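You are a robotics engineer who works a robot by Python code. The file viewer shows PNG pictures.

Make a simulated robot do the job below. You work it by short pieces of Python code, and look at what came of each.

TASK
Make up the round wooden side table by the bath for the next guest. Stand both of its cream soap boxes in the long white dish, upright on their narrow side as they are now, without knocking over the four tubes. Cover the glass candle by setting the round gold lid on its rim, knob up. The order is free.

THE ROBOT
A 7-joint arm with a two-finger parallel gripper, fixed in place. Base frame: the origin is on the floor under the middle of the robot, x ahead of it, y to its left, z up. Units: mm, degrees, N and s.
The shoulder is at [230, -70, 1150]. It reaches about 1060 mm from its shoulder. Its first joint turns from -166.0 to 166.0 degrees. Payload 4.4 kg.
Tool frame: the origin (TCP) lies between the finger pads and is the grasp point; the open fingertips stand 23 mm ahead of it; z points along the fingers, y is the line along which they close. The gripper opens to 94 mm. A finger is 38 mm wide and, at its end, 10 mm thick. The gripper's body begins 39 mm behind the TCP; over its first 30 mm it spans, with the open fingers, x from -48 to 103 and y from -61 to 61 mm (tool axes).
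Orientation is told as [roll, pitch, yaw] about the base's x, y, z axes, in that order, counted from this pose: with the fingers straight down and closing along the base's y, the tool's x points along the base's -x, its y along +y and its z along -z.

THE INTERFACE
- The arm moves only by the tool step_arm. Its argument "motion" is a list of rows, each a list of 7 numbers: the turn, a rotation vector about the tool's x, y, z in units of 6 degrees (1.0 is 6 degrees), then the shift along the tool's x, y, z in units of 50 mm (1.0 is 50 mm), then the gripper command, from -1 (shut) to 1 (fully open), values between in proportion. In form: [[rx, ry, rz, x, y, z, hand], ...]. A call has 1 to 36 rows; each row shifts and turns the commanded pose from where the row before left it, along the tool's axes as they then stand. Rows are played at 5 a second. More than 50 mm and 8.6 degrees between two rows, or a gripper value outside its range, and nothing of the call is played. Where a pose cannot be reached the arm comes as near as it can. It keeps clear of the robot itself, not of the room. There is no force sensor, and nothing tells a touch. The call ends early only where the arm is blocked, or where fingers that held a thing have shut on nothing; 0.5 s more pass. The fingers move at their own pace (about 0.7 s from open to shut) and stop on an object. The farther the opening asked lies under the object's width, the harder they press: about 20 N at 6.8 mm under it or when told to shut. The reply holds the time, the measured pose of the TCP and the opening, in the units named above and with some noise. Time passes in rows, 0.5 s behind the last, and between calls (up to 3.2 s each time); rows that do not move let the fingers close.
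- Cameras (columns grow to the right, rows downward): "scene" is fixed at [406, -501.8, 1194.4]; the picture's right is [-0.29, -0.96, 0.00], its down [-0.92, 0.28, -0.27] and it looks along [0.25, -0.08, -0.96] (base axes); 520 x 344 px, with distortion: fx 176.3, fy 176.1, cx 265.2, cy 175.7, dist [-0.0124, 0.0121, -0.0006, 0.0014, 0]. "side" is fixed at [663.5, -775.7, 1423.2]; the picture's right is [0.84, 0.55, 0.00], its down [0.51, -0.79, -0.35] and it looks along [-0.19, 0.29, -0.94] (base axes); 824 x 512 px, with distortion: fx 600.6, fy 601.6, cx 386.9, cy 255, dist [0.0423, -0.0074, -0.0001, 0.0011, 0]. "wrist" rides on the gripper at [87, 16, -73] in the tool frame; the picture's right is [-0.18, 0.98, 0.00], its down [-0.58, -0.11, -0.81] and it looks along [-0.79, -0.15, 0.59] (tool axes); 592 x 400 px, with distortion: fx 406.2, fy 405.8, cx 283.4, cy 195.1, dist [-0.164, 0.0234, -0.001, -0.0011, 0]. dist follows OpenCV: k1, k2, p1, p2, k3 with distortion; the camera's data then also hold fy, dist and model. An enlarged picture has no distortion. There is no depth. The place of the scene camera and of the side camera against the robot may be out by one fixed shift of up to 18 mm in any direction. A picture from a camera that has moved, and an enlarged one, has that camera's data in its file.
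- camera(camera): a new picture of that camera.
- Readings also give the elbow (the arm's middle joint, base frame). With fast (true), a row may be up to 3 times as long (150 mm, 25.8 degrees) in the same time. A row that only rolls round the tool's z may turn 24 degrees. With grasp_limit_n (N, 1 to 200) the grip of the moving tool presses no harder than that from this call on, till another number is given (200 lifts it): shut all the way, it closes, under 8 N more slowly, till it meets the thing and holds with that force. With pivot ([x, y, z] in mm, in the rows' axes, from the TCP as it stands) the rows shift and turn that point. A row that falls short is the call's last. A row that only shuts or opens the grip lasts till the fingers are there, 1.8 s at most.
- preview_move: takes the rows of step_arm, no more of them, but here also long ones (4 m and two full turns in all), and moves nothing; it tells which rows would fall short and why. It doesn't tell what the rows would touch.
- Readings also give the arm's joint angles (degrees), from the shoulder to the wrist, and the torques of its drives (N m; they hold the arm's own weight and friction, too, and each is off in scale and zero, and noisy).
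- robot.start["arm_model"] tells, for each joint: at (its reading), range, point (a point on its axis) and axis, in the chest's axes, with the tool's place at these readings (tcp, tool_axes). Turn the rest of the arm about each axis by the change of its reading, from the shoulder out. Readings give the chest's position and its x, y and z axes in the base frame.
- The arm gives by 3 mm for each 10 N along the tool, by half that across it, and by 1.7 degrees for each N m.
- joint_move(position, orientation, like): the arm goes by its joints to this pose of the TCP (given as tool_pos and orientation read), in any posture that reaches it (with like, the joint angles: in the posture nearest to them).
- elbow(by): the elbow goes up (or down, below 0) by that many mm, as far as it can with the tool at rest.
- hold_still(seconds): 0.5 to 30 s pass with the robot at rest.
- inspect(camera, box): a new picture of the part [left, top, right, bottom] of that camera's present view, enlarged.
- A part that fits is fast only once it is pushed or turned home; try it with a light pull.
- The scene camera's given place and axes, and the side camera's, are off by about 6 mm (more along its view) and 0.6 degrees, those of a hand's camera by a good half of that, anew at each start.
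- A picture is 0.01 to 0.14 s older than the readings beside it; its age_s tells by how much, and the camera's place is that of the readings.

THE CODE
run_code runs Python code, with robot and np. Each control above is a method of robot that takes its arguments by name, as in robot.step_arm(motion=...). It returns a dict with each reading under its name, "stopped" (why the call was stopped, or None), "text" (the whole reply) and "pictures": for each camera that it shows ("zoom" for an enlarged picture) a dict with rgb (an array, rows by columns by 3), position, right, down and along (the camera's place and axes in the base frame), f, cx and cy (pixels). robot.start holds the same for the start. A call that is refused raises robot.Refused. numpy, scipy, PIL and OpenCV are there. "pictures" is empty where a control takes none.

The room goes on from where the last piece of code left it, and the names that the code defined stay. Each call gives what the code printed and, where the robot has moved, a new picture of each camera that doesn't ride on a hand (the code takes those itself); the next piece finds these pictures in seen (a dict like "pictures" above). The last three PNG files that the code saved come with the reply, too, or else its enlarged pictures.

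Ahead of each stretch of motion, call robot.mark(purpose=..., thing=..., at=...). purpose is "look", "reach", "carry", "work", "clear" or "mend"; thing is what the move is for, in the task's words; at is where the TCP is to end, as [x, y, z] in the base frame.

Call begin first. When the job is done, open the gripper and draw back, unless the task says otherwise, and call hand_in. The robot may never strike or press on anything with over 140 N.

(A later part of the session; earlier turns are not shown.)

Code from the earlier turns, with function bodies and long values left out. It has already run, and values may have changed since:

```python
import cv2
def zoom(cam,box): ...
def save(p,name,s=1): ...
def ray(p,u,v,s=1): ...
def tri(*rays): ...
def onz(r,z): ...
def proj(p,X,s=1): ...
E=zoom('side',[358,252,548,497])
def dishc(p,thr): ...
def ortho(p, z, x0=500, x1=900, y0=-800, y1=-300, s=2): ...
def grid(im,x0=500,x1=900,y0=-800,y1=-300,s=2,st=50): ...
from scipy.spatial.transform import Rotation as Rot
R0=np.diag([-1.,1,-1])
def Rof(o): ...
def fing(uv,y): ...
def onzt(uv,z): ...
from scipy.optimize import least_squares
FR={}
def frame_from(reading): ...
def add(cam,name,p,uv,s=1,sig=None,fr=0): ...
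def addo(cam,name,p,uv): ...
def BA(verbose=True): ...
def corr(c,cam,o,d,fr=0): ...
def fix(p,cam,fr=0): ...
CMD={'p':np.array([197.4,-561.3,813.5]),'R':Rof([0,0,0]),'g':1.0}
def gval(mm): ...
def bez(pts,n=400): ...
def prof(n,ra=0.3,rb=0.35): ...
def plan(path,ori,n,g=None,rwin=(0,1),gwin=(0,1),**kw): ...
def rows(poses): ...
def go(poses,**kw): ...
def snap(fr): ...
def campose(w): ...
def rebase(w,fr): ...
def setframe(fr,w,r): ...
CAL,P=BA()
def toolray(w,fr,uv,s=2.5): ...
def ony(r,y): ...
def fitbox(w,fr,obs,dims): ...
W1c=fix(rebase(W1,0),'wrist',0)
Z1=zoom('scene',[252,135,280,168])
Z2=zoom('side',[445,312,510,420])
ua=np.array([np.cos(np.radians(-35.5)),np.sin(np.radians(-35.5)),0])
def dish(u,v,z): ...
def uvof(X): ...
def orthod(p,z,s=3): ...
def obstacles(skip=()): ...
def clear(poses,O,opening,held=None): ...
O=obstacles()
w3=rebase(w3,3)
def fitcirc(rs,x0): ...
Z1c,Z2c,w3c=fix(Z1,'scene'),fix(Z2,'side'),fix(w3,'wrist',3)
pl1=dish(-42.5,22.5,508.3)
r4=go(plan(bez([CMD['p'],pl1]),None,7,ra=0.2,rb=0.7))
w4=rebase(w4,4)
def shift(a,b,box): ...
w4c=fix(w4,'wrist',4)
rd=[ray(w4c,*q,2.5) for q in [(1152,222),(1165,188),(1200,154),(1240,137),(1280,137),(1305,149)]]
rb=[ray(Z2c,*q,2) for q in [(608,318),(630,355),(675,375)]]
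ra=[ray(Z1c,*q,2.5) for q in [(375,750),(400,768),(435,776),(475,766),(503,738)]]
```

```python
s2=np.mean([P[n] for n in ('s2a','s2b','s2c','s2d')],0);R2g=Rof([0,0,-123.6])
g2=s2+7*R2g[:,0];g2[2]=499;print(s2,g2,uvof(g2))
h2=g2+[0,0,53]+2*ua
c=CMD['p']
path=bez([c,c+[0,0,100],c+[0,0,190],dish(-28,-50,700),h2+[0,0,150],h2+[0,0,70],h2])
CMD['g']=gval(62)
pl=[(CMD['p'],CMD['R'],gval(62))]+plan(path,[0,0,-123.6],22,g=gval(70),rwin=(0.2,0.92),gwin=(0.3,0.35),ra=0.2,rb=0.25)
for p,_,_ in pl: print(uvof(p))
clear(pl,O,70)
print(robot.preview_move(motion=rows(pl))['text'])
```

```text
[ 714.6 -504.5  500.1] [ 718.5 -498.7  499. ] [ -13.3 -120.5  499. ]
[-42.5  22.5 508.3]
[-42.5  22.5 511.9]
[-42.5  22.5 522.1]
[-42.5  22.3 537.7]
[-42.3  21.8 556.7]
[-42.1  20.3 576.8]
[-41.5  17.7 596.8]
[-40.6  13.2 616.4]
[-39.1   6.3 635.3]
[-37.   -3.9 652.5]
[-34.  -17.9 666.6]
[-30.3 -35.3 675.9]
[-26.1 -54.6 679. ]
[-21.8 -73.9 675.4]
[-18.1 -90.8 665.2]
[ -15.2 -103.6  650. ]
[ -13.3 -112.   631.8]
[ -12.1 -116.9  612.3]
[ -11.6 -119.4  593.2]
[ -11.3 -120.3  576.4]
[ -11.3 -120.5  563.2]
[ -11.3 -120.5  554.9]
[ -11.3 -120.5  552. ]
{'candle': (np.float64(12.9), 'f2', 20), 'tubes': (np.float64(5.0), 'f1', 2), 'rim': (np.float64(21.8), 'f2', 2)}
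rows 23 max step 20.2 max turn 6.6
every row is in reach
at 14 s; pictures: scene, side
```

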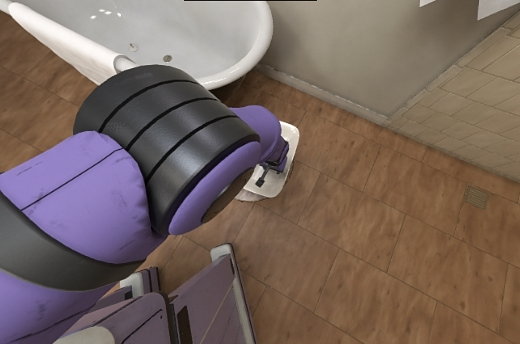

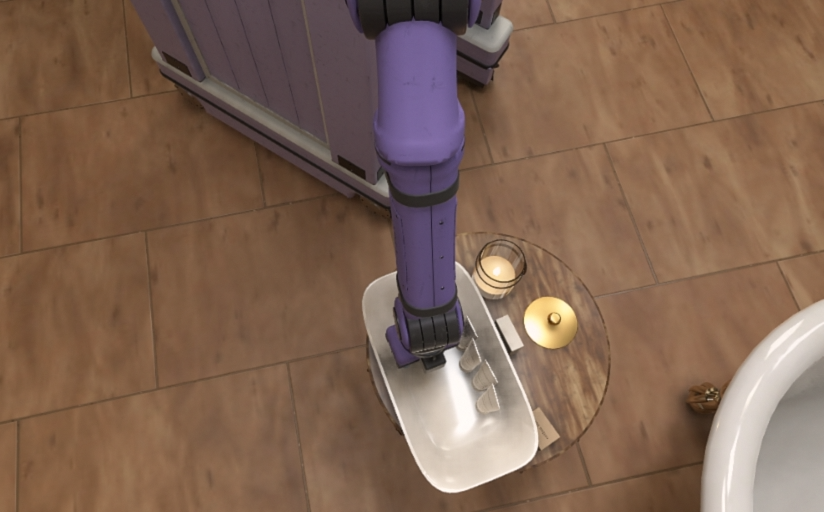

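```python
up=CMD['p']+[0,0,102]
robot.mark(purpose='clear',thing='first cream soap box',at=up.tolist())
CMD['g']=gval(60)
r=go([(CMD['p'],CMD['R'],gval(60))]+plan(bez([CMD['p'],up]),None,6,ra=0.5,rb=0.25))
c=CMD['p']
path=bez([c,c+[0,0,55],dish(-28,-50,690),h2+[0,0,140],h2+[0,0,70],h2])
pl=plan(path,[0,0,-123.6],17,g=gval(70),rwin=(0.0,0.88),gwin=(0.3,0.31),ra=0.15,rb=0.3)
clear(pl,O,70)
robot.mark(purpose='reach',thing='second cream soap box',at=g2.tolist())
if r['stopped'] is None:
    r5=go(pl)
    w5,_,_=snap(5);setframe(5,w5,r5);w5=rebase(w5,5);save(w5,'w5.png',2.5)
    for n in ('s2a','s2b','s2c','s2d'): print(n,proj(fix(w5,'wrist',5),P[n],2.5))
    H5=zoom('side',[390,265,570,400]);save(H5,'H5.png',1.8)
```

```text
rows 7 max step 23.4 max turn 0.0
time_s: 16.1
tool_pos: [611.5, -598.4, 609.1]
orientation: [-0.3, 0.1, -35.6]
opening: 60.4
joint angles: [57.3, 83.5, 4.7, 76.4, -14.0, 20.6, -8.1]
joint torques: [0.97, -25.96, 1.33, -5.85, -0.2, -0.2, 0.0]
elbow: [487.1, -462.7, 1160.0]
joints allow a turn about the tool's z of: [230.0, -200.0]
chest position: [231.9, -2.6, 1148.5]
chest axes: [[1.0, 0.0, -0.0013], [0.0, 1.0, 0.0013], [0.0013, -0.0013, 1.0]] 
stopped None cmd [ 611.6 -598.1  610.3]
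{'candle': (np.float64(12.9), 'f2', 14), 'tubes': (np.float64(14.0), 'f1', 0), 'rim': (np.float64(23.3), 'f2', 16)}
rows 17 max step 18.7 max turn 7.0
time_s: 19.9
tool_pos: [720.0, -499.9, 553.0]
orientation: [-0.2, 0.0, -123.6]
opening: 70.5
joint angles: [34.6, 91.2, -10.6, 68.8, 28.6, 22.6, 62.4]
joint torques: [0.52, -25.81, -4.2, -5.48, -0.2, -0.28, 0.12]
elbow: [609.4, -343.4, 1097.7]
joints allow a turn about the tool's z of: [130.0, -300.0]
chest position: [232.1, -2.3, 1148.5]
chest axes: [[1.0, 0.0, -0.0015], [0.0, 1.0, 0.0011], [0.0015, -0.0011, 1.0]] 
stopped None cmd [ 720.1 -499.8  552. ]
from cam [ 719.62 -500.02  550.09] [  -0.28   -0.01 -123.51]
s2a [[909.9  98. ]]
s2b [[918.9 209.8]]
s2c [[572.7 257.1]]
s2d [[532.7 151.9]]
at 20 s; pictures: scene, side, w5.png, H5.png
```

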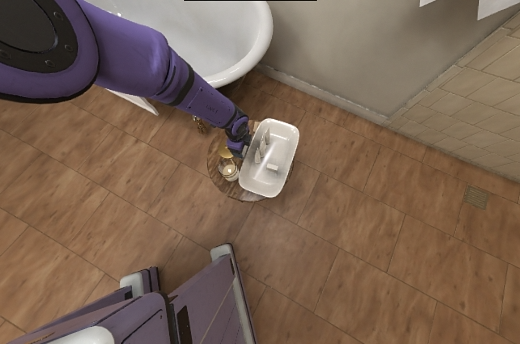

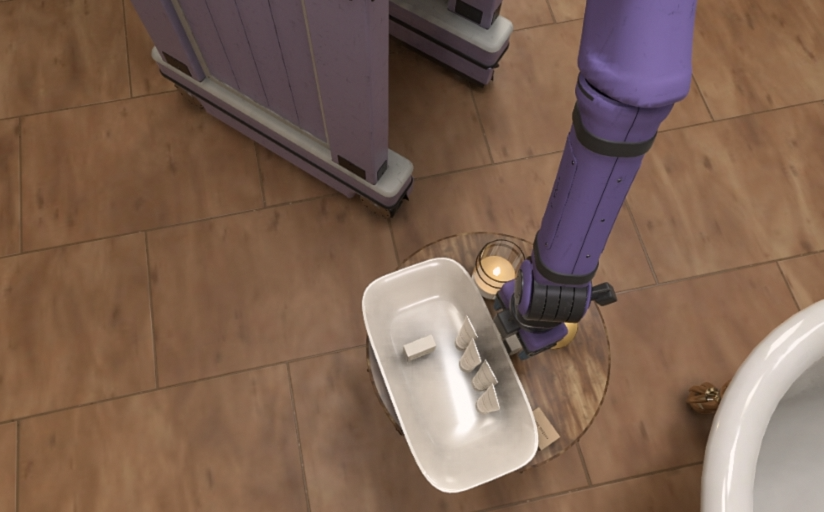

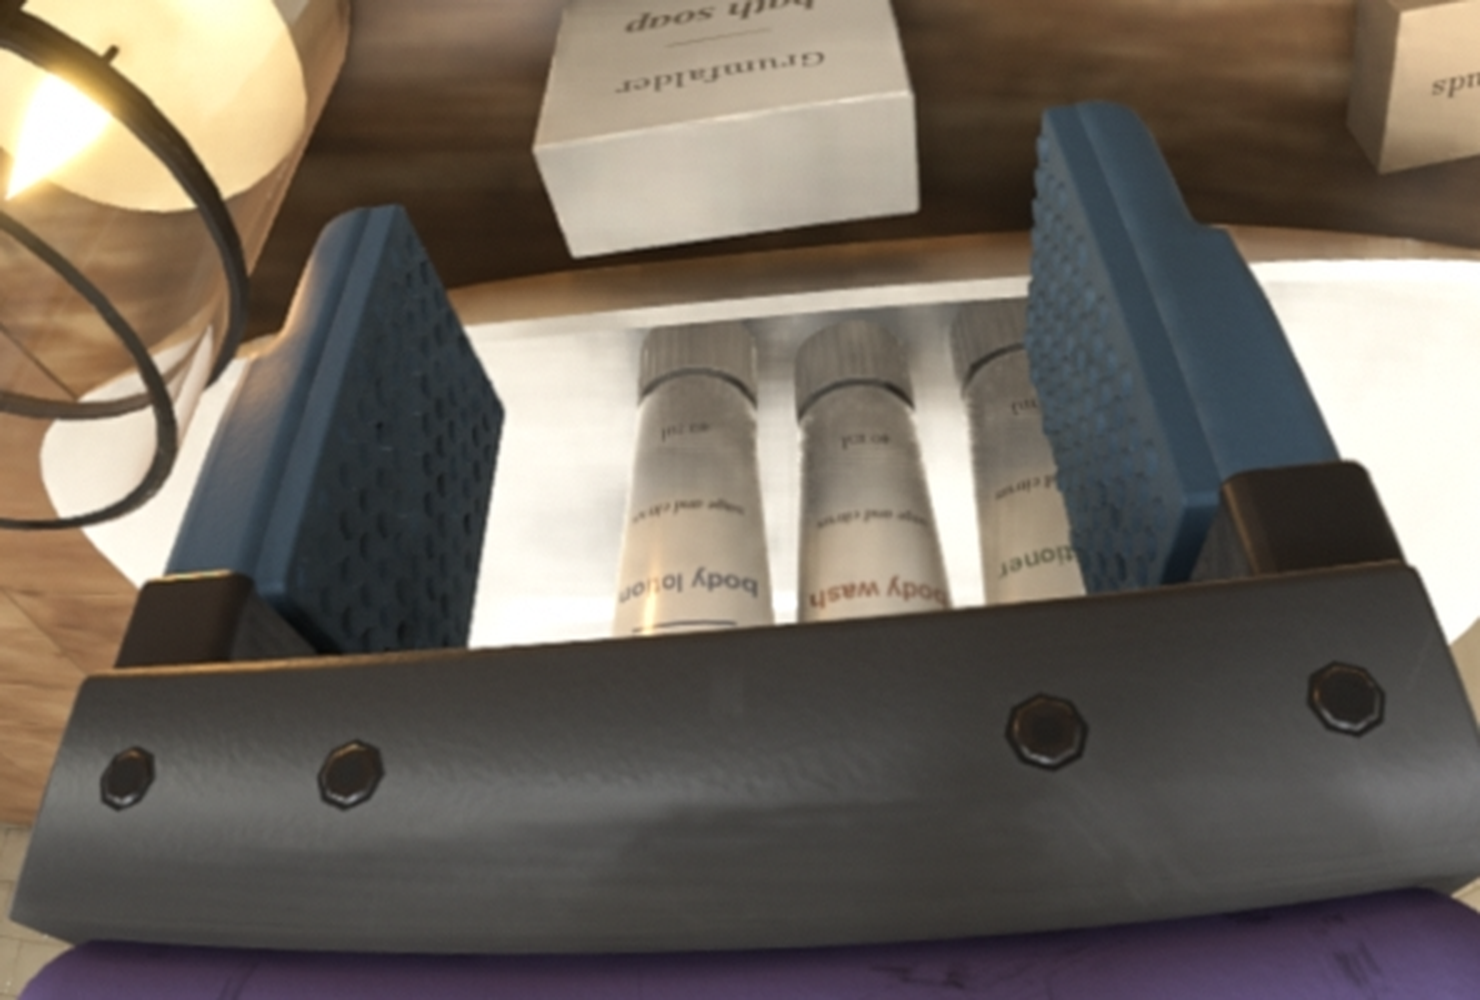

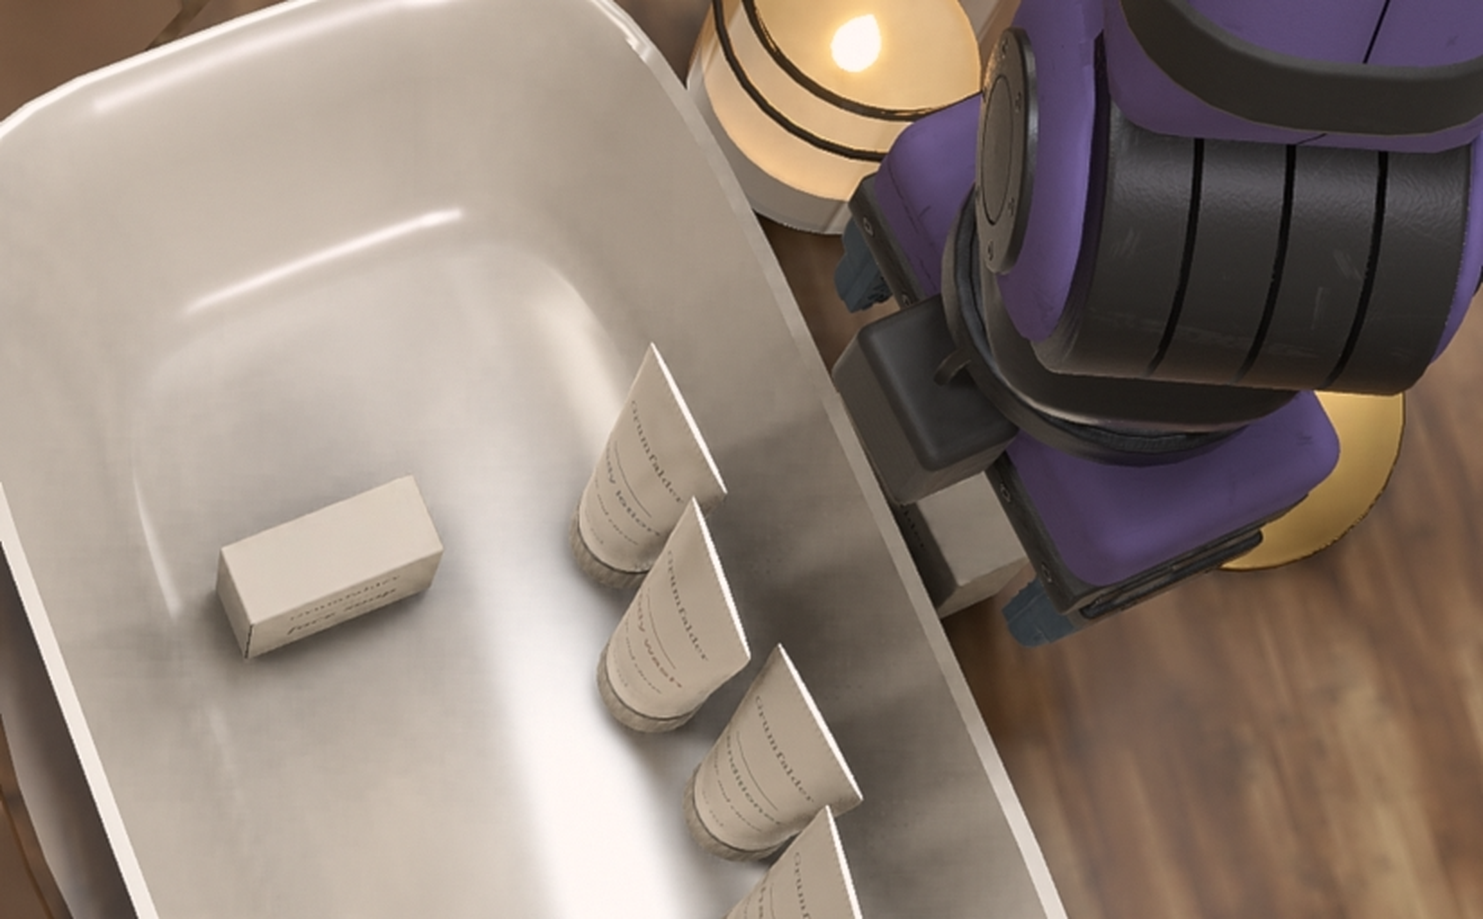

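```python
for n,uv in {'s2a':(914,94),'s2b':(920,210),'s2c':(573,259),'s2d':(533,149)}.items(): add('wrist',n,w5,uv,2.5,sig=0.0025,fr=5)
for n,uv in {'G:s,-1,-a':(868,227),'G:s,-1,-b':(906,300),'G:s,-1,+b':(1005,492)}.items(): add('side',n,H5,uv,1.8,sig=0.0006,fr=5)
CAL,P=BA()
def tz(uv,z):
    o,d=toolray(w5,5,uv);zz=FR[5][0][2]-z;return o+d*(zz-o[2])/d[2]
print('rim',tz((800,283),506),tz((480,325),506),tz((800,245),498))
print('box',[tz(q,500) for q in ((914,94),(920,210),(573,259),(533,149))])
print('candle',tz((178,440),545),tz((248,290),525))
print(FR[5][0]+CAL['fr'][5][0],CMD['p'])
```

```text
cost 20.375386106256585 
scene [-2.17  1.22  3.18 -0.04  0.48  0.01] 
side [ 2.81 -2.28 -3.55 -0.11 -0.07  0.05] 
wrist [-4.37 -3.54  2.19  0.24  0.17 -0.15] 
shift [ 2.27 -4.07 -1.16] 
g [ 26.07 -48.3   39.38  21.7   18.31   0.93  22.93] 
fr [[-0.2  -0.02 -0.24 -0.04  0.07  0.  ]
 [ 0.56 -0.03  0.33 -0.03  0.02  0.03]
 [ 0.    0.   -0.    0.   -0.    0.  ]
 [ 0.    0.   -0.    0.    0.   -0.  ]
 [ 0.    0.   -0.    0.    0.   -0.  ]
 [-0.36  0.08 -0.11 -0.05 -0.07 -0.  ]]
cotton [ 856.4 -592.4  466.9] [1.3 1.  2.9]
cotton2 [ 810.3 -571.4  465.4] [1.2 1.  2.9]
flame [ 648.4 -425.6  493.1] [0.7 0.9 2.1]
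knobtop [ 764.1 -437.9  481.4] [0.8 0.7 1.2]
lidc [ 764.9 -438.1  450.2] [0.9 1.  2.3]
rim [ 648.6 -425.6  545.2] [0.7 0.7 1.2]
s1a [ 768.3 -352.8  492.5] [0.8 0.7 1.1]
s1b [ 756.6 -338.5  492.1] [0.8 0.7 1.1]
s1c [ 720.8 -368.1  492.3] [0.7 0.7 1.1]
s1c_bot [ 721.4 -367.8  448.6] [0.9 1.1 2.4]
s1d [ 732.4 -382.6  491.8] [0.7 0.7 1.1]
s1d_bot [ 733.1 -381.5  449.1] [0.9 1.1 2.3]
s2a [ 742.6 -510.7  500.3] [0.7 0.7 1.1]
s2b [ 731.7 -527.8  499.9] [0.7 0.7 1. ]
s2c [ 686.9 -498.1  500.3] [0.7 0.6 1. ]
s2d [ 698.1 -481.1  499.8] [0.7 0.6 1. ]
t1far [ 675.7 -560.3  586. ] [0.9 0.8 2.2]
t2far [ 697.2 -587.2  585.4] [0.9 0.8 2.2]
t3far [ 730.1 -599.   583.3] [1.  0.8 2.2]
t4far [ 749.4 -628.6  586.1] [1.  0.8 2.2]
t4near [ 725.5 -604.3  584.1] [1.  0.8 2.2]
rim [-22.8   6.4  45.5] [-22.3 -44.8  45.5] [-22.1   7.   53.5]
box [array([ 3.5, 25.5, 51.5]), array([-16.6,  25.6,  51.5]), array([-16.8, -28.2,  51.5]), array([  4.1, -28.1,  51.5])]
candle [  1.7 -71.2   6.5] [  7.3 -63.9  26.5]
[ 719.4 -499.9  551.4] [ 720.1 -499.8  552. ]
at 20 s; pictures: none, as the robot has not moved
```

```python
g2=CMD['p']+CMD['R']@np.array([2.6,-1.3,52.5])
robot.mark(purpose='reach',thing='second cream soap box (bath soap)',at=g2.tolist())
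pl=plan(bez([CMD['p'],g2+[0,0,46],g2+[0,0,40],g2]),None,6)
pl.append((pl[-1][0],pl[-1][1],-1.0))
r6=go(pl,grasp_limit_n=15)
w6,_,_=snap(6);setframe(6,w6,r6);w6=rebase(w6,6);save(w6,'w6.png',2.5)
```

```text
rows 7 max step 11.5 max turn 0.0
time_s: 22.4
tool_pos: [718.9, -498.0, 498.0]
orientation: [-0.1, 0.1, -123.5]
opening: 53.6
joint angles: [34.7, 98.3, -11.2, 60.4, 28.9, 23.8, 63.7]
joint torques: [0.66, -25.73, -3.6, -6.25, -0.15, -0.37, 0.13]
elbow: [599.7, -335.2, 1042.0]
joints allow a turn about the tool's z of: [130.0, -290.0]
chest position: [232.1, -2.3, 1148.5]
chest axes: [[1.0, 0.0, -0.0015], [0.0, 1.0, 0.0011], [0.0015, -0.0011, 1.0]] 
stopped None cmd [ 720.5 -496.9  499.5]
from cam [ 720.88 -498.34  498.09] [  -0.1     0.09 -123.42]
at 22 s; pictures: scene, side, w6.png
```

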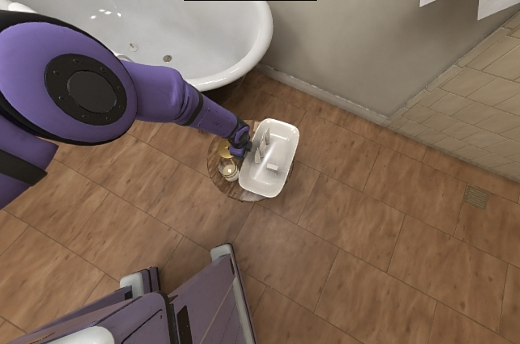

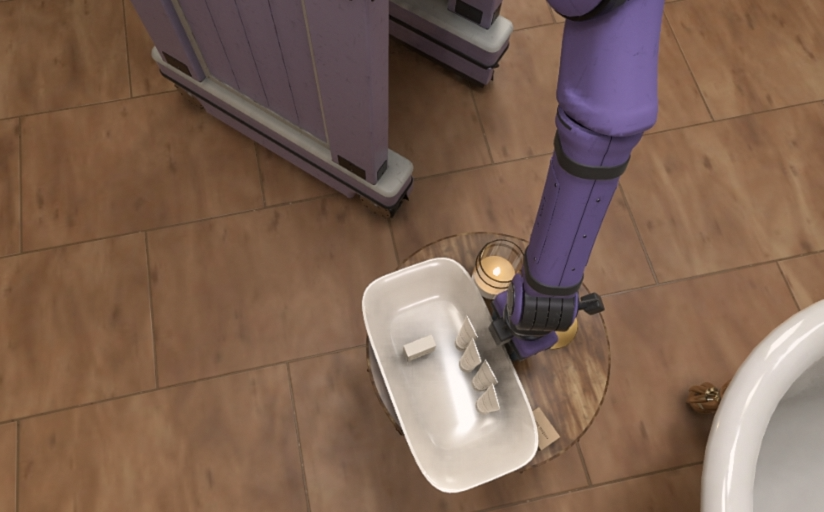

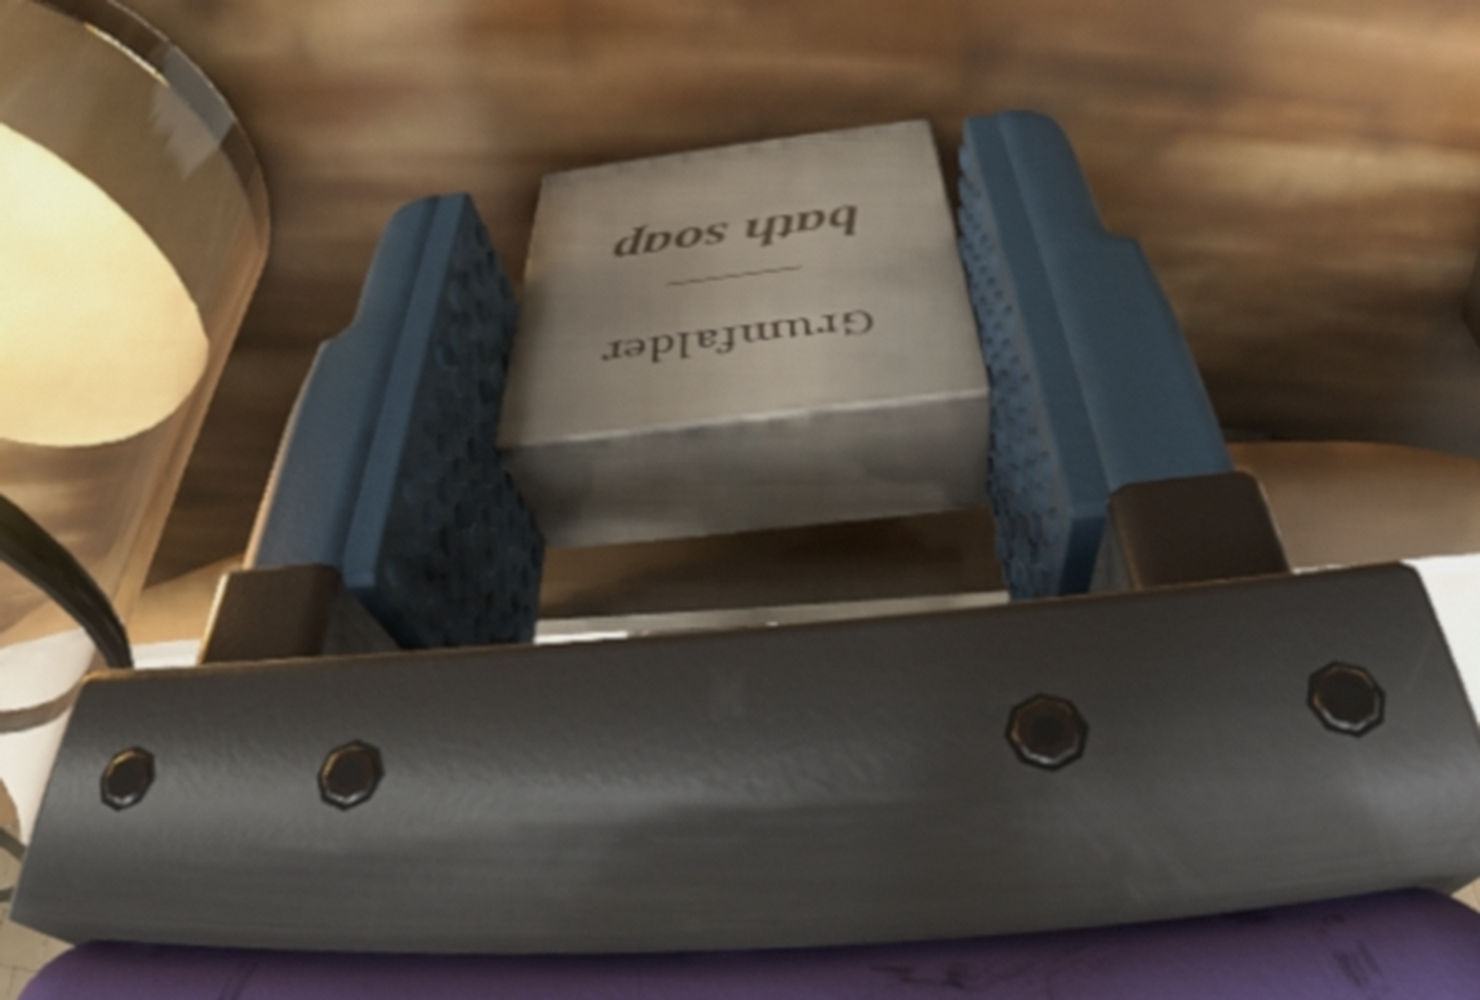

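```python
b2=fitbox(w6,6,{(1,-1,0):(497,447),(1,1,0):(989,390),(-1,-1,0):(547,549),(-1,1,0):(985,507),(1,-1,1):(543,178),(1,1,1):(929,119)},(20.3,53.6,51))
H5c=fix(H5,'side')
s1top=[onz(ray(H5c,*q,1.8),507.5) for q in ((219,549),(412,476),(443,548),(250,624))];print([uvof(x) for x in s1top])
print('crease',[uvof(onz(ray(H5c,*q,1.8),467)) for q in ((160,380),(135,450),(175,615),(200,345),(300,300),(480,242),(190,308),(460,214))])
O['soap1']=np.array([s1top[i]*(1-t)+s1top[(i+1)%4]*t-[0,0,dz] for i in range(4) for t in np.linspace(0,1,8) for dz in (0,10,20,30,40)])
zb=b2[2]+b2[7];print('foot',zb)
pl2=dish(-74+b2[0],15,508.3-41.6+zb);hv=pl2+[0,0,20]
c=CMD['p']
path=bez([c,c+[0,0,90],c+[0,0,180],dish(-45,-90,700),dish(-90,10,700),hv+[0,0,110]-6*ua,hv+[0,0,50]-2*ua,hv])
pl=plan(path,[0,0,-35.5],24,rwin=(0.27,0.8),ra=0.2,rb=0.3)
for p,_,_ in pl: print(uvof(p))
held=([b2[0]-10.2,-27,b2[2]],[b2[0]+10.2,27,zb])
clear(pl+[(pl2,pl[-1][1],0)],O,54,held)
sv=CMD['p'];CMD['p']=pl[5][0];clear(pl[6:18],O,54,held);CMD['p']=sv
print(robot.preview_move(motion=rows(pl))['text'])
```

```text
top centre, rot, thick, height [-8.1 -0.2 -1.7 -0.1 -0.9 -0.  20.2 50. ] cost 0.31290765132153225
[array([-53.2,  48.2, 507.5]), array([-52.7,   1.5, 507.5]), array([-35.1,   1.4, 507.5]), array([-35.1,  48. , 507.5])]
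crease [array([-103.1,   42. ,  467. ]), array([-89.6,  53.7, 467. ]), array([-49.9,  59.4, 467. ]), array([-107.6,   30. ,  467. ]), array([-109.1,    3.7,  467. ]), array([-106.6,  -42. ,  467. ]), array([-116.9,   28.9,  467. ]), array([-114.8,  -40.3,  467. ])]
foot 48.261638555542994
[ -12.7 -123.1  502.7]
[ -12.7 -123.1  512.1]
[ -12.8 -123.   526.6]
[ -13.1 -122.6  544.7]
[ -13.8 -121.7  564.4]
[ -15.3 -119.9  584.2]
[ -17.7 -116.6  603.8]
[ -21.3 -111.4  622.7]
[ -26.5 -103.6  640.2]
[-33.5 -92.5 655.2]
[-42.  -78.3 666.2]
[-51.3 -61.7 672. ]
[-60.6 -44.1 672.1]
[-69.1 -27.  666.4]
[-75.9 -12.1 655.3]
[-80.6  -0.5 639.8]
[-83.2   7.3 621.7]
[-84.1  11.7 602.6]
[-84.   13.9 584.1]
[-83.5  14.7 567.6]
[-82.9  15.  553.8]
[-82.5  15.  543.5]
[-82.2  15.  537.1]
[-82.1  15.  535. ]
{'candle': (np.float64(12.6), 'rail', 1), 'tubes': (np.float64(14.4), 'rail', 24), 'rim': (np.float64(6.5), 'f2', 2), 'soap1': (np.float64(9.9), 'f2', 24)}
{'candle': (np.float64(27.2), 'f2', 0), 'tubes': (np.float64(21.2), 'held', 9), 'rim': (np.float64(36.7), 'held', 0), 'soap1': (np.float64(48.5), 'held', 11)}
rows 24 max step 20.0 max turn 8.5
every row is in reach
at 22 s; pictures: scene, side
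```

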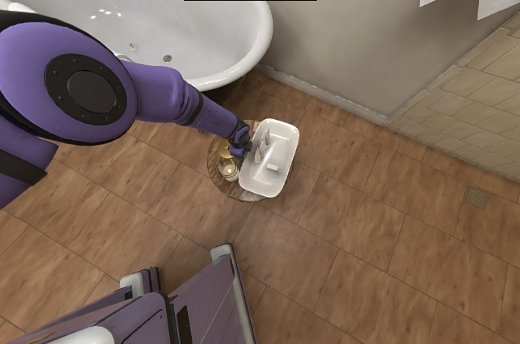

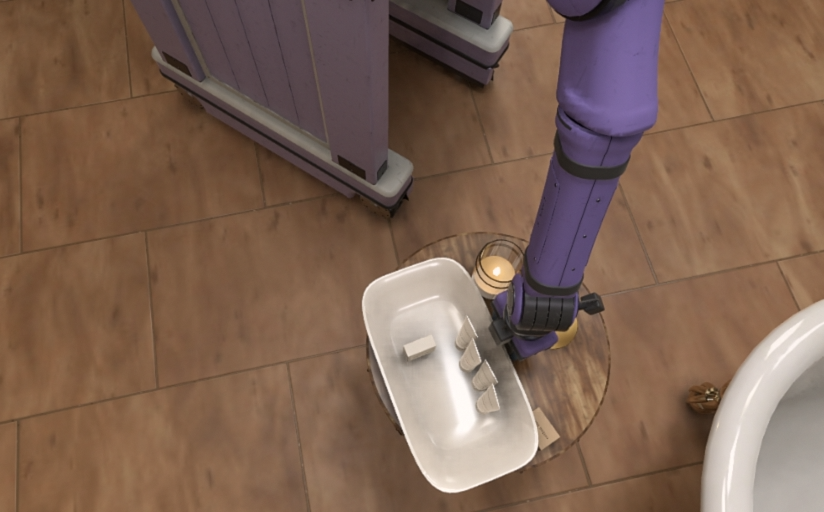

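```python
pl2=dish(-74.5+b2[0],15.5,515.6);hv=pl2+[0,0,20]
path=bez([c,c+[0,0,90],c+[0,0,180],dish(-45,-90,705),dish(-92,12,705),hv+[0,0,120]-6*ua,hv+[0,0,50]-2*ua,pl2])
pl=plan(path,[0,0,-35.5],29,rwin=(0.24,0.8),ra=0.18,rb=0.42)
clear(pl,O,54,held)
robot.mark(purpose='carry',thing='second cream soap box into the long white dish',at=pl2.tolist())
r7=go(pl)
w7,_,_=snap(7);setframe(7,w7,r7);w7=rebase(w7,7);save(w7,'w7.png',2.5)
print(shift(w6,w7,(235,78,355,150)),uvof(FR[7][0]))
save(zoom('wrist',[180,10,420,130]),'z.png',2)
```

```text
{'candle': (np.float64(12.6), 'rail', 1), 'tubes': (np.float64(15.1), 'rail', 28), 'rim': (np.float64(6.4), 'f2', 3), 'soap1': (np.float64(10.4), 'f2', 28)}
rows 29 max step 18.5 max turn 6.9
time_s: 24.3
tool_pos: [713.0, -501.5, 598.5]
orientation: [0.0, 0.1, -122.1]
opening: 29.9
joint angles: [35.3, 85.1, -9.7, 75.9, 28.3, 21.2, 59.3]
joint torques: [0.12, -25.67, -3.08, -5.64, -0.25, -0.38, 0.01]
elbow: [609.8, -342.9, 1151.2]
joints allow a turn about the tool's z of: [140.0, -300.0]
chest position: [232.1, -2.3, 1148.5]
chest axes: [[1.0, 0.0, -0.0015], [0.0, 1.0, 0.0011], [0.0015, -0.0011, 1.0]]
stopped in row 8: the held thing left the tool; the commanded pose is now the measured one 
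stopped stopped in row 8: the held thing left the tool; the commanded pose is now the measured one cmd [ 583.1 -569.2  515.6]
from cam [ 714.82 -500.67  597.12] [   0.03    0.18 -121.97]
(196.5, 234.0, 0.25) [ -15.6 -115.9  597.8]
at 25 s; pictures: scene, side, w7.png, z.png
```

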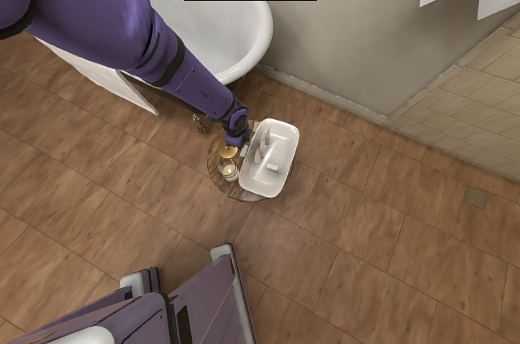

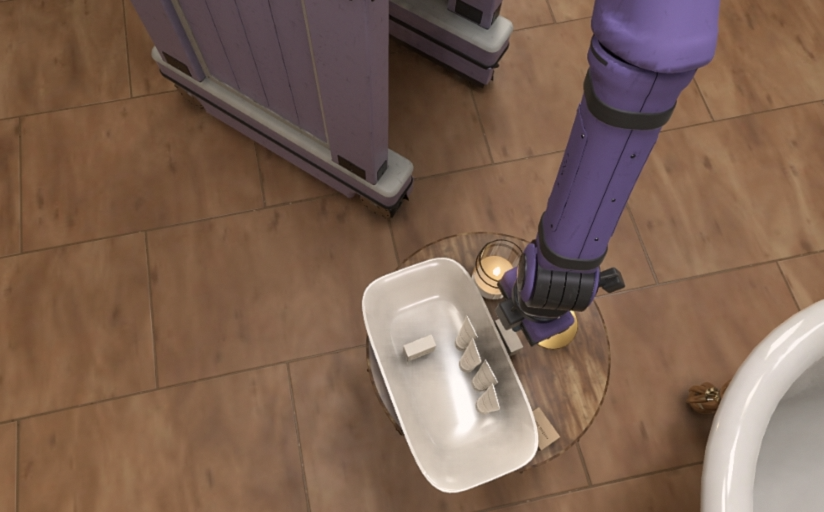

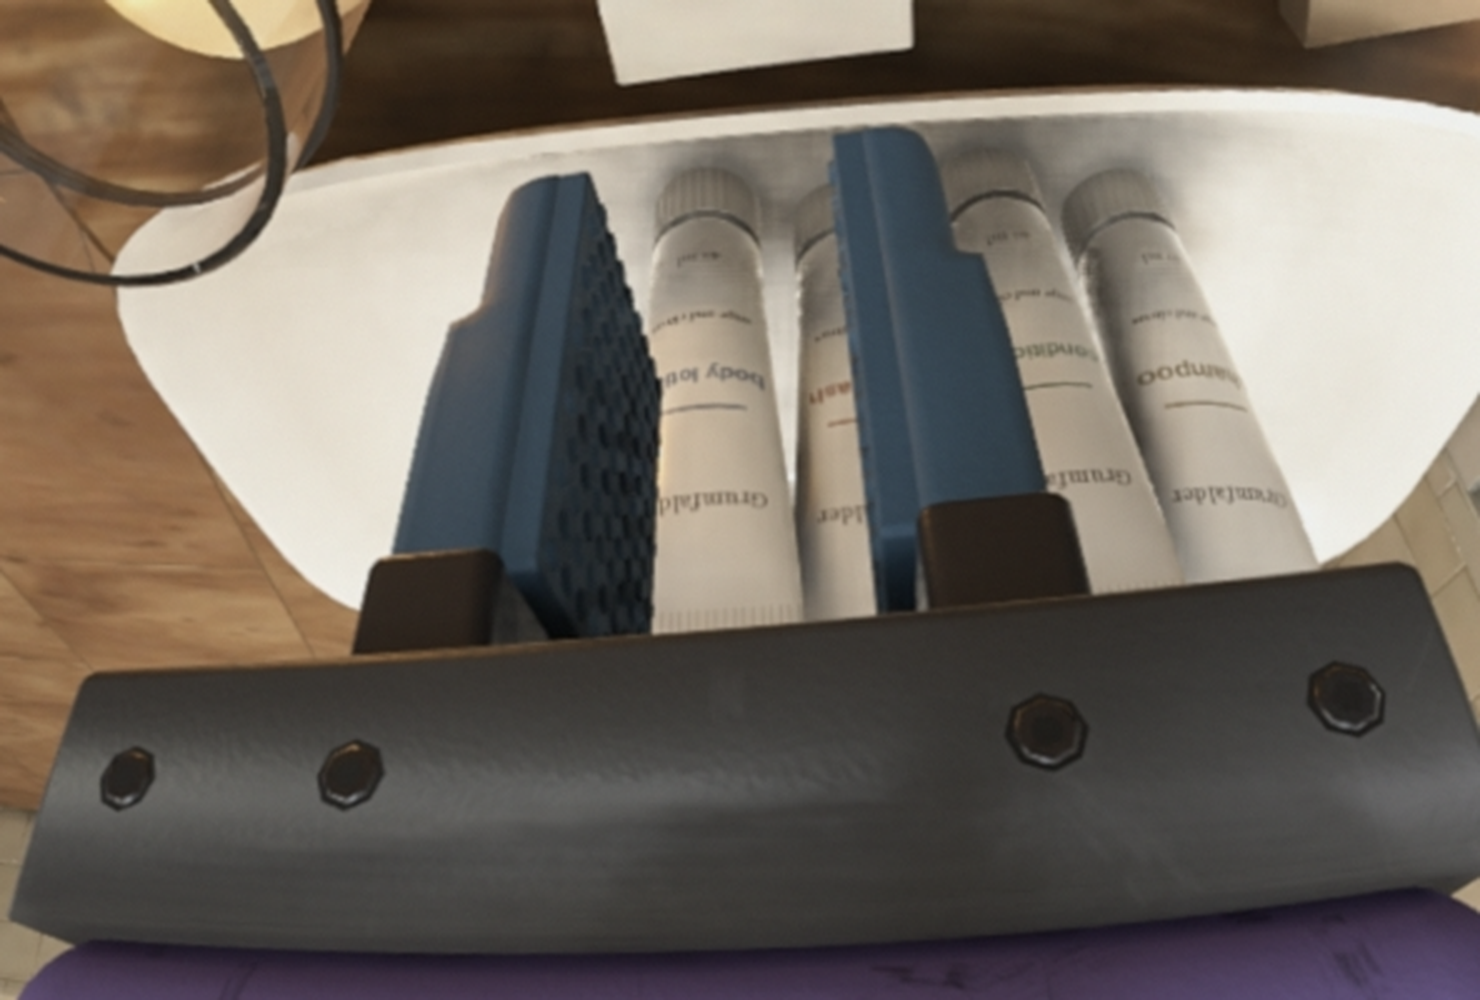

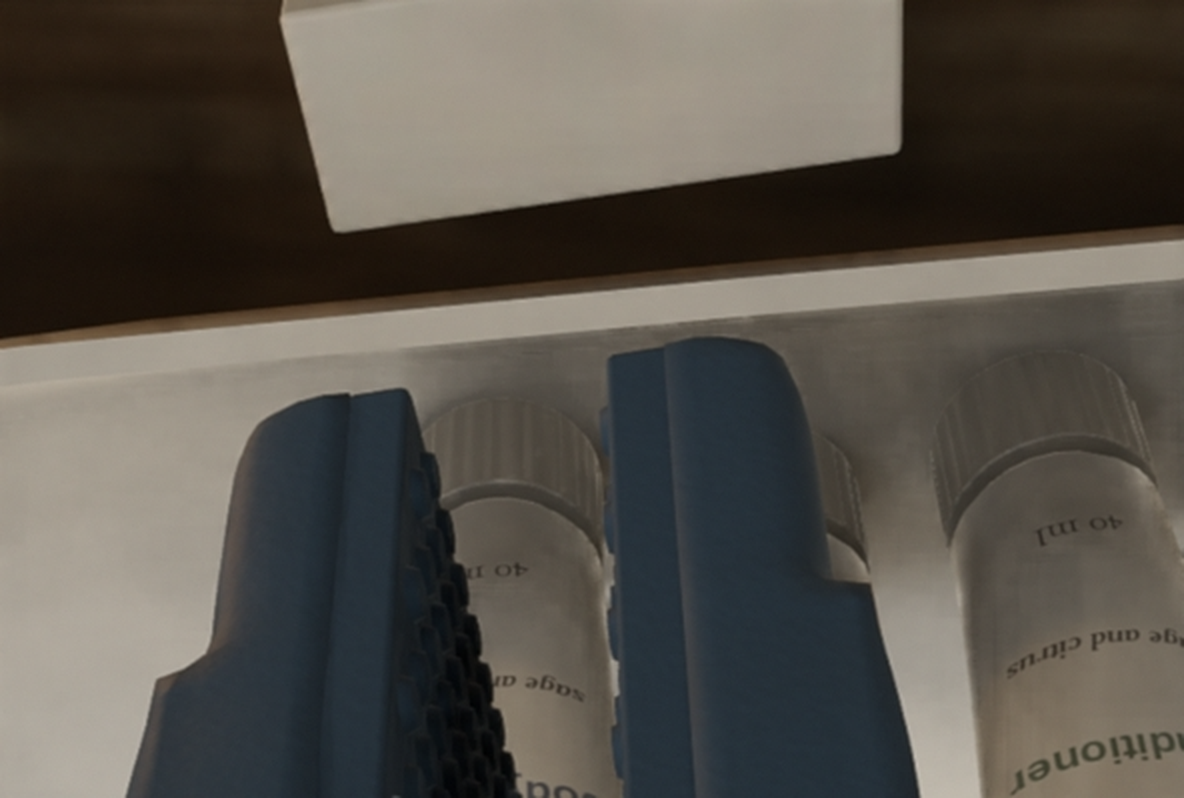

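```python
B2=zoom('side',[485,255,595,360]);A2=zoom('scene',[198,132,258,186]);E2=zoom('side',[358,252,548,497])
save(A2,'A.png',2);save(B2,'B.png',1.5)
for nm,bx in {'dish corner':(215,10,330,120),'dish far':(350,440,470,508),'tubes':(410,130,520,345),'cotton':(590,320,640,415),'candle':(455,40,520,100)}.items(): print(nm,shift(E,E2,bx))
w7c=fix(w7,'wrist',7)
for n in ('s2b','s2c'): print(n,proj(w7c,P[n],2.5),P[n])
print(onz(ray(w7c,914,47,2.5),500),onz(ray(w7c,618,86,2.5),500))
w8=robot.camera(camera='wrist');print(w8['text']);save(w8['pictures']['wrist'],'w8.png',2.5)
```

```text
dish corner (0.0, 0.0, 1.0)
dish far (0.0, 0.0, 0.99)
tubes (0.0, 0.0, 0.89)
cotton (0.0, 0.0, 1.0)
candle (0.0, 0.0, 0.82)
s2b [[903.7  32.6]] [ 731.7 -527.8  499.9]
s2c [[608.6  72.2]] [ 686.9 -498.1  500.3]
[ 731.5 -531.3  500. ] [ 686.  -501.3  500. ]
taken
at 25 s; pictures: A.png, B.png, w8.png
```

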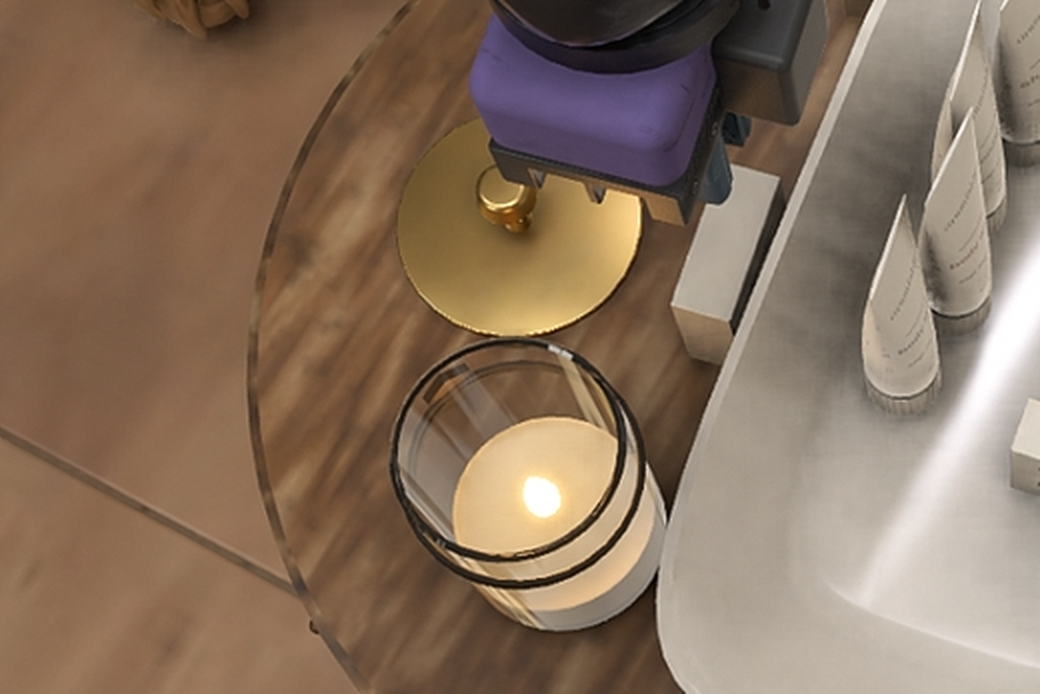

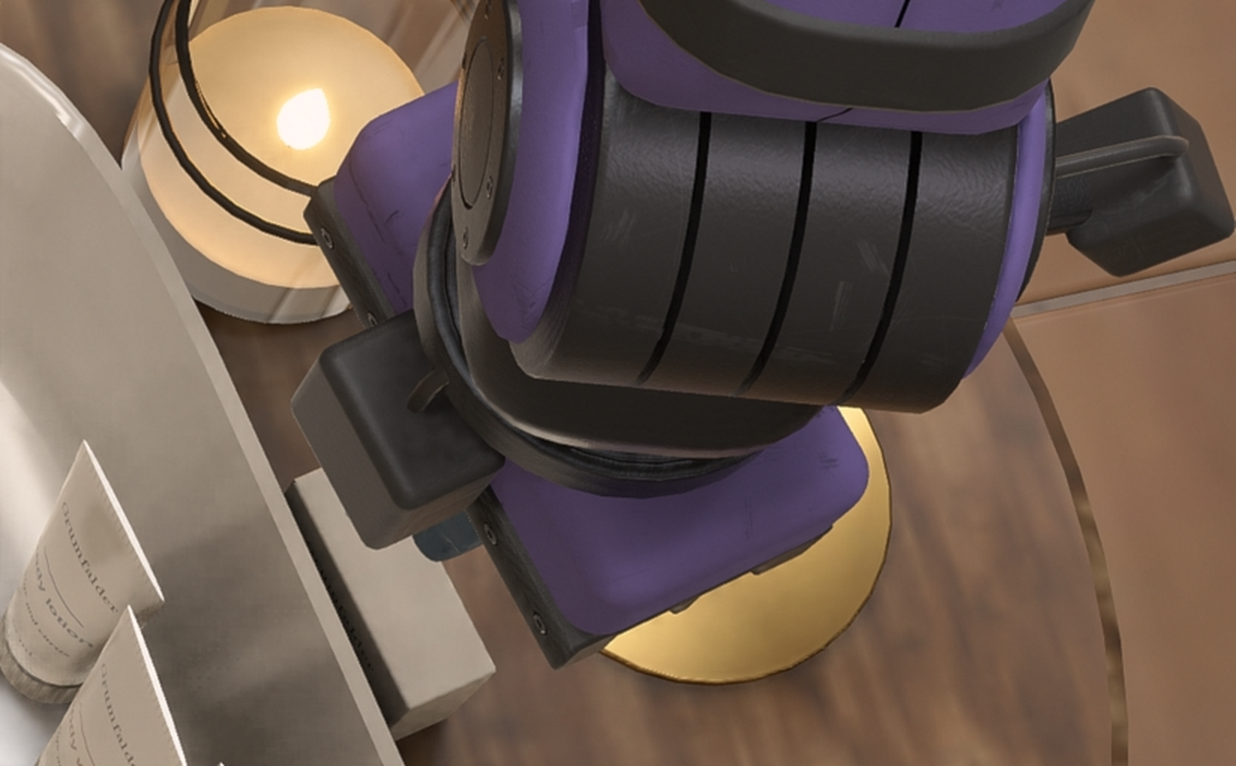

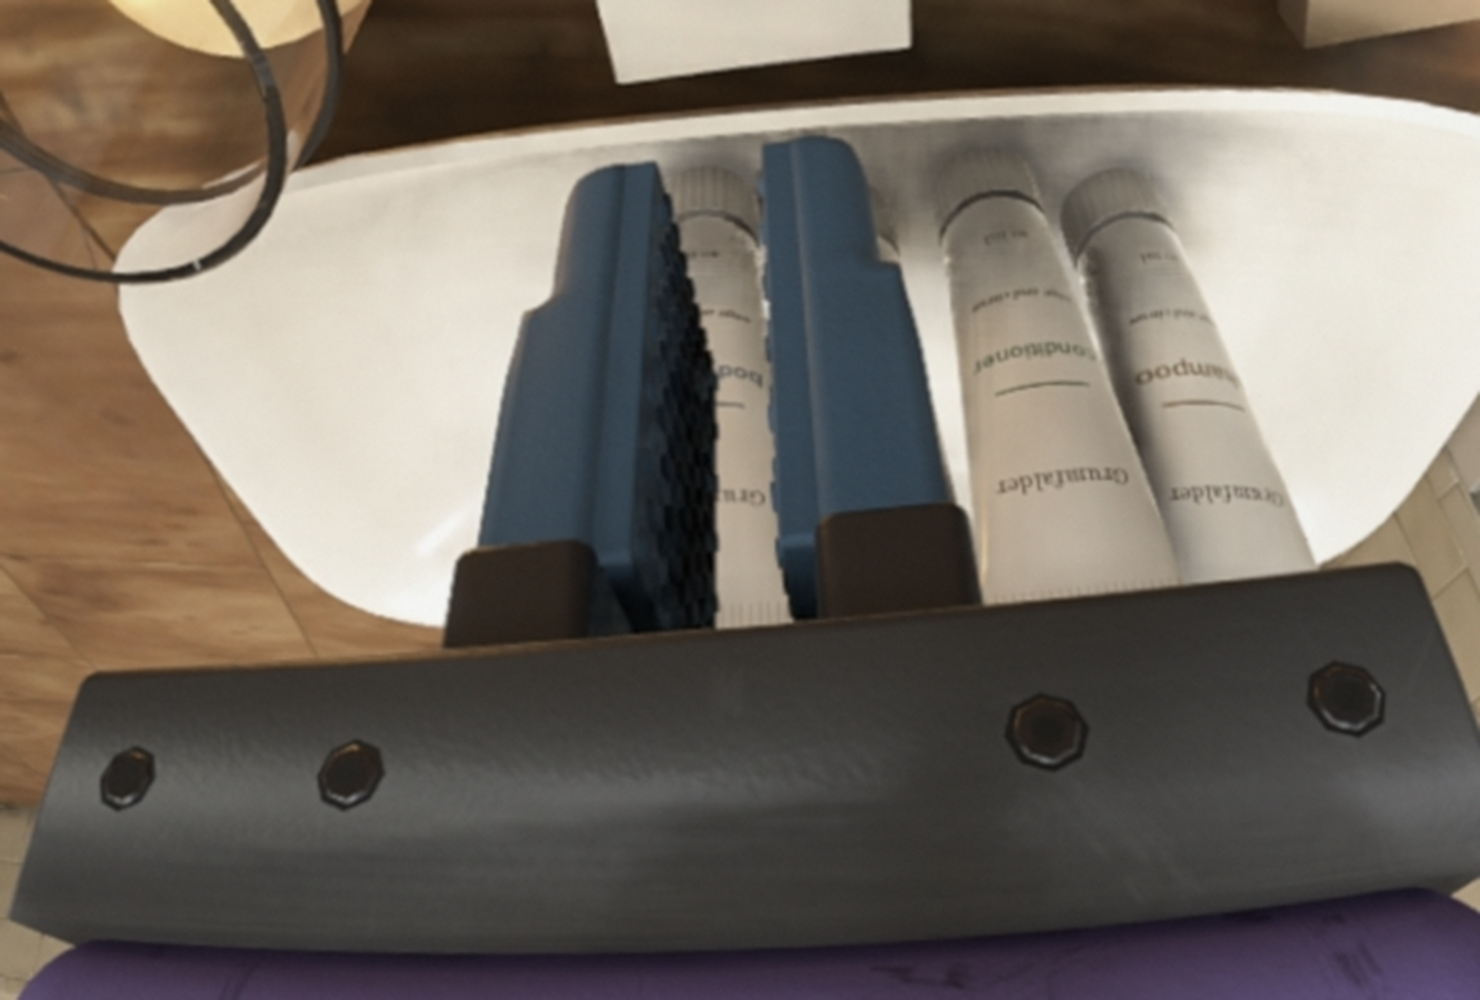

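```python
w8p=w8['pictures']['wrist'];print(campose(w8p)[0]);setframe(7,w8p,r7);w8p=rebase(w8p,7)
for n,uv in {'G:s,-1,-a':(326,239),'G:s,-1,-b':(371,318),'G:s,-1,+b':(490,534),'G:s,-1,+a':(540,625)}.items(): add('side',n,B2,uv,1.5,sig=0.0006,fr=7)
for n,uv in {'n2a':(496,670),'n2b':(409,711),'n2c':(295,480)}.items(): add('side',n,B2,uv,1.5)
for n,uv in {'n2b':(779,176),'n2c':(730,320),'n2d':(670,304)}.items(): add('scene',n,A2,uv,2)
for n,uv in {'n2b':(912,47),'n2c':(617,84)}.items(): add('wrist',n,w8p,uv,2.5,sig=0.0025,fr=7)
CAL,P=BA(False)
for n in ('s2b','n2b','s2c','n2c'): print(n,P[n],uvof(P[n]))
fp,fR=CAL['fr'][7];now=FR[7][0]+fp;Rn=fR@FR[7][1];print(now,Rot.from_matrix(Rn@R0.T).as_euler('xyz',degrees=True))
d=P['n2b']-P['n2c'];print(np.degrees(np.arctan2(d[1],d[0])))
w8c=fix(w8p,'wrist',7)
print('rim',[uvof(onz(ray(w8c,*q,2.5),506)) for q in ((550,131),(760,108),(1000,93))])
print('last grip',uvof(FR[6][0]))
```

```text
[ 713.9 -501.6  597.5]
s2b [ 731.5 -528.   499.8] [  14.4 -104.2  499.8]
n2b [ 731.3 -530.3  500.9] [  15.5 -102.2  500.9]
s2c [ 686.8 -498.2  500.2] [ -39.3 -102.5  500.2]
n2c [ 686.6 -500.4  501.3] [ -38.2 -100.6  501.3]
[ 713.7 -501.   598. ] [  -0.1    0.2 -122. ]
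-33.80716676139902
rim [array([-51.8, -95.3, 506. ]), array([-12.7, -95.3, 506. ]), array([ 31. , -94.4, 506. ])]
last grip [ -12.4 -121.8  498. ]
at 25 s; pictures: none, as the robot has not moved
```

```python
def go(poses,**kw):
    r=robot.step_arm(motion=rows(poses),**kw)
    CMD['p'],CMD['R'],CMD['g']=poses[-1]
    if r['stopped']: CMD['p'],CMD['R']=np.array(r['tool_pos']),Rof(r['orientation'])
    print(r['text'],'\nstopped',r['stopped'],'cmd',CMD['p']);return r
CMD.update(p=now,R=Rof([0,0.1,-122.05]),g=gval(70))
g2=dish(-12.0,-121.0,495.5)
robot.mark(purpose='mend',thing='second cream soap box, to grip it again after it slipped',at=g2.tolist())
pl=plan(bez([CMD['p'],g2+[0,0,95],g2+[0,0,80],g2+[0,0,50],g2]),[0,0,-123.8],10,rwin=(0,0.4))
clear(pl,O,70)
pl.append((pl[-1][0],pl[-1][1],-1.0))
r9=go(pl,grasp_limit_n=200)
w9,_,_=snap(9);setframe(9,w9,r9);w9=rebase(w9,9);save(w9,'w9.png',2.5)
```

```text
{'candle': (np.float64(12.0), 'f2', 3), 'tubes': (np.float64(17.4), 'box', 9), 'rim': (np.float64(4.3), 'f2', 9), 'soap1': (np.float64(81.4), 'box', 9)}
rows 11 max step 13.6 max turn 0.6
time_s: 28.4
tool_pos: [719.7, -499.0, 495.9]
orientation: [0.0, 0.3, -123.8]
opening: 53.6
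joint angles: [34.7, 98.8, -11.4, 59.9, 29.6, 23.9, 63.5]
joint torques: [-0.05, -25.64, -3.87, -5.9, -0.05, -0.45, 0.11]
elbow: [602.7, -335.2, 1039.5]
joints allow a turn about the tool's z of: [130.0, -290.0]
chest position: [232.1, -2.3, 1148.5]
chest axes: [[1.0, 0.0, -0.0015], [0.0, 1.0, 0.0011], [0.0015, -0.0011, 1.0]] 
stopped None cmd [ 719.8 -499.   495.5]
from cam [ 720.04 -498.26  494.68] [  -0.17    0.24 -123.67]
at 28 s; pictures: scene, side, w9.png
```

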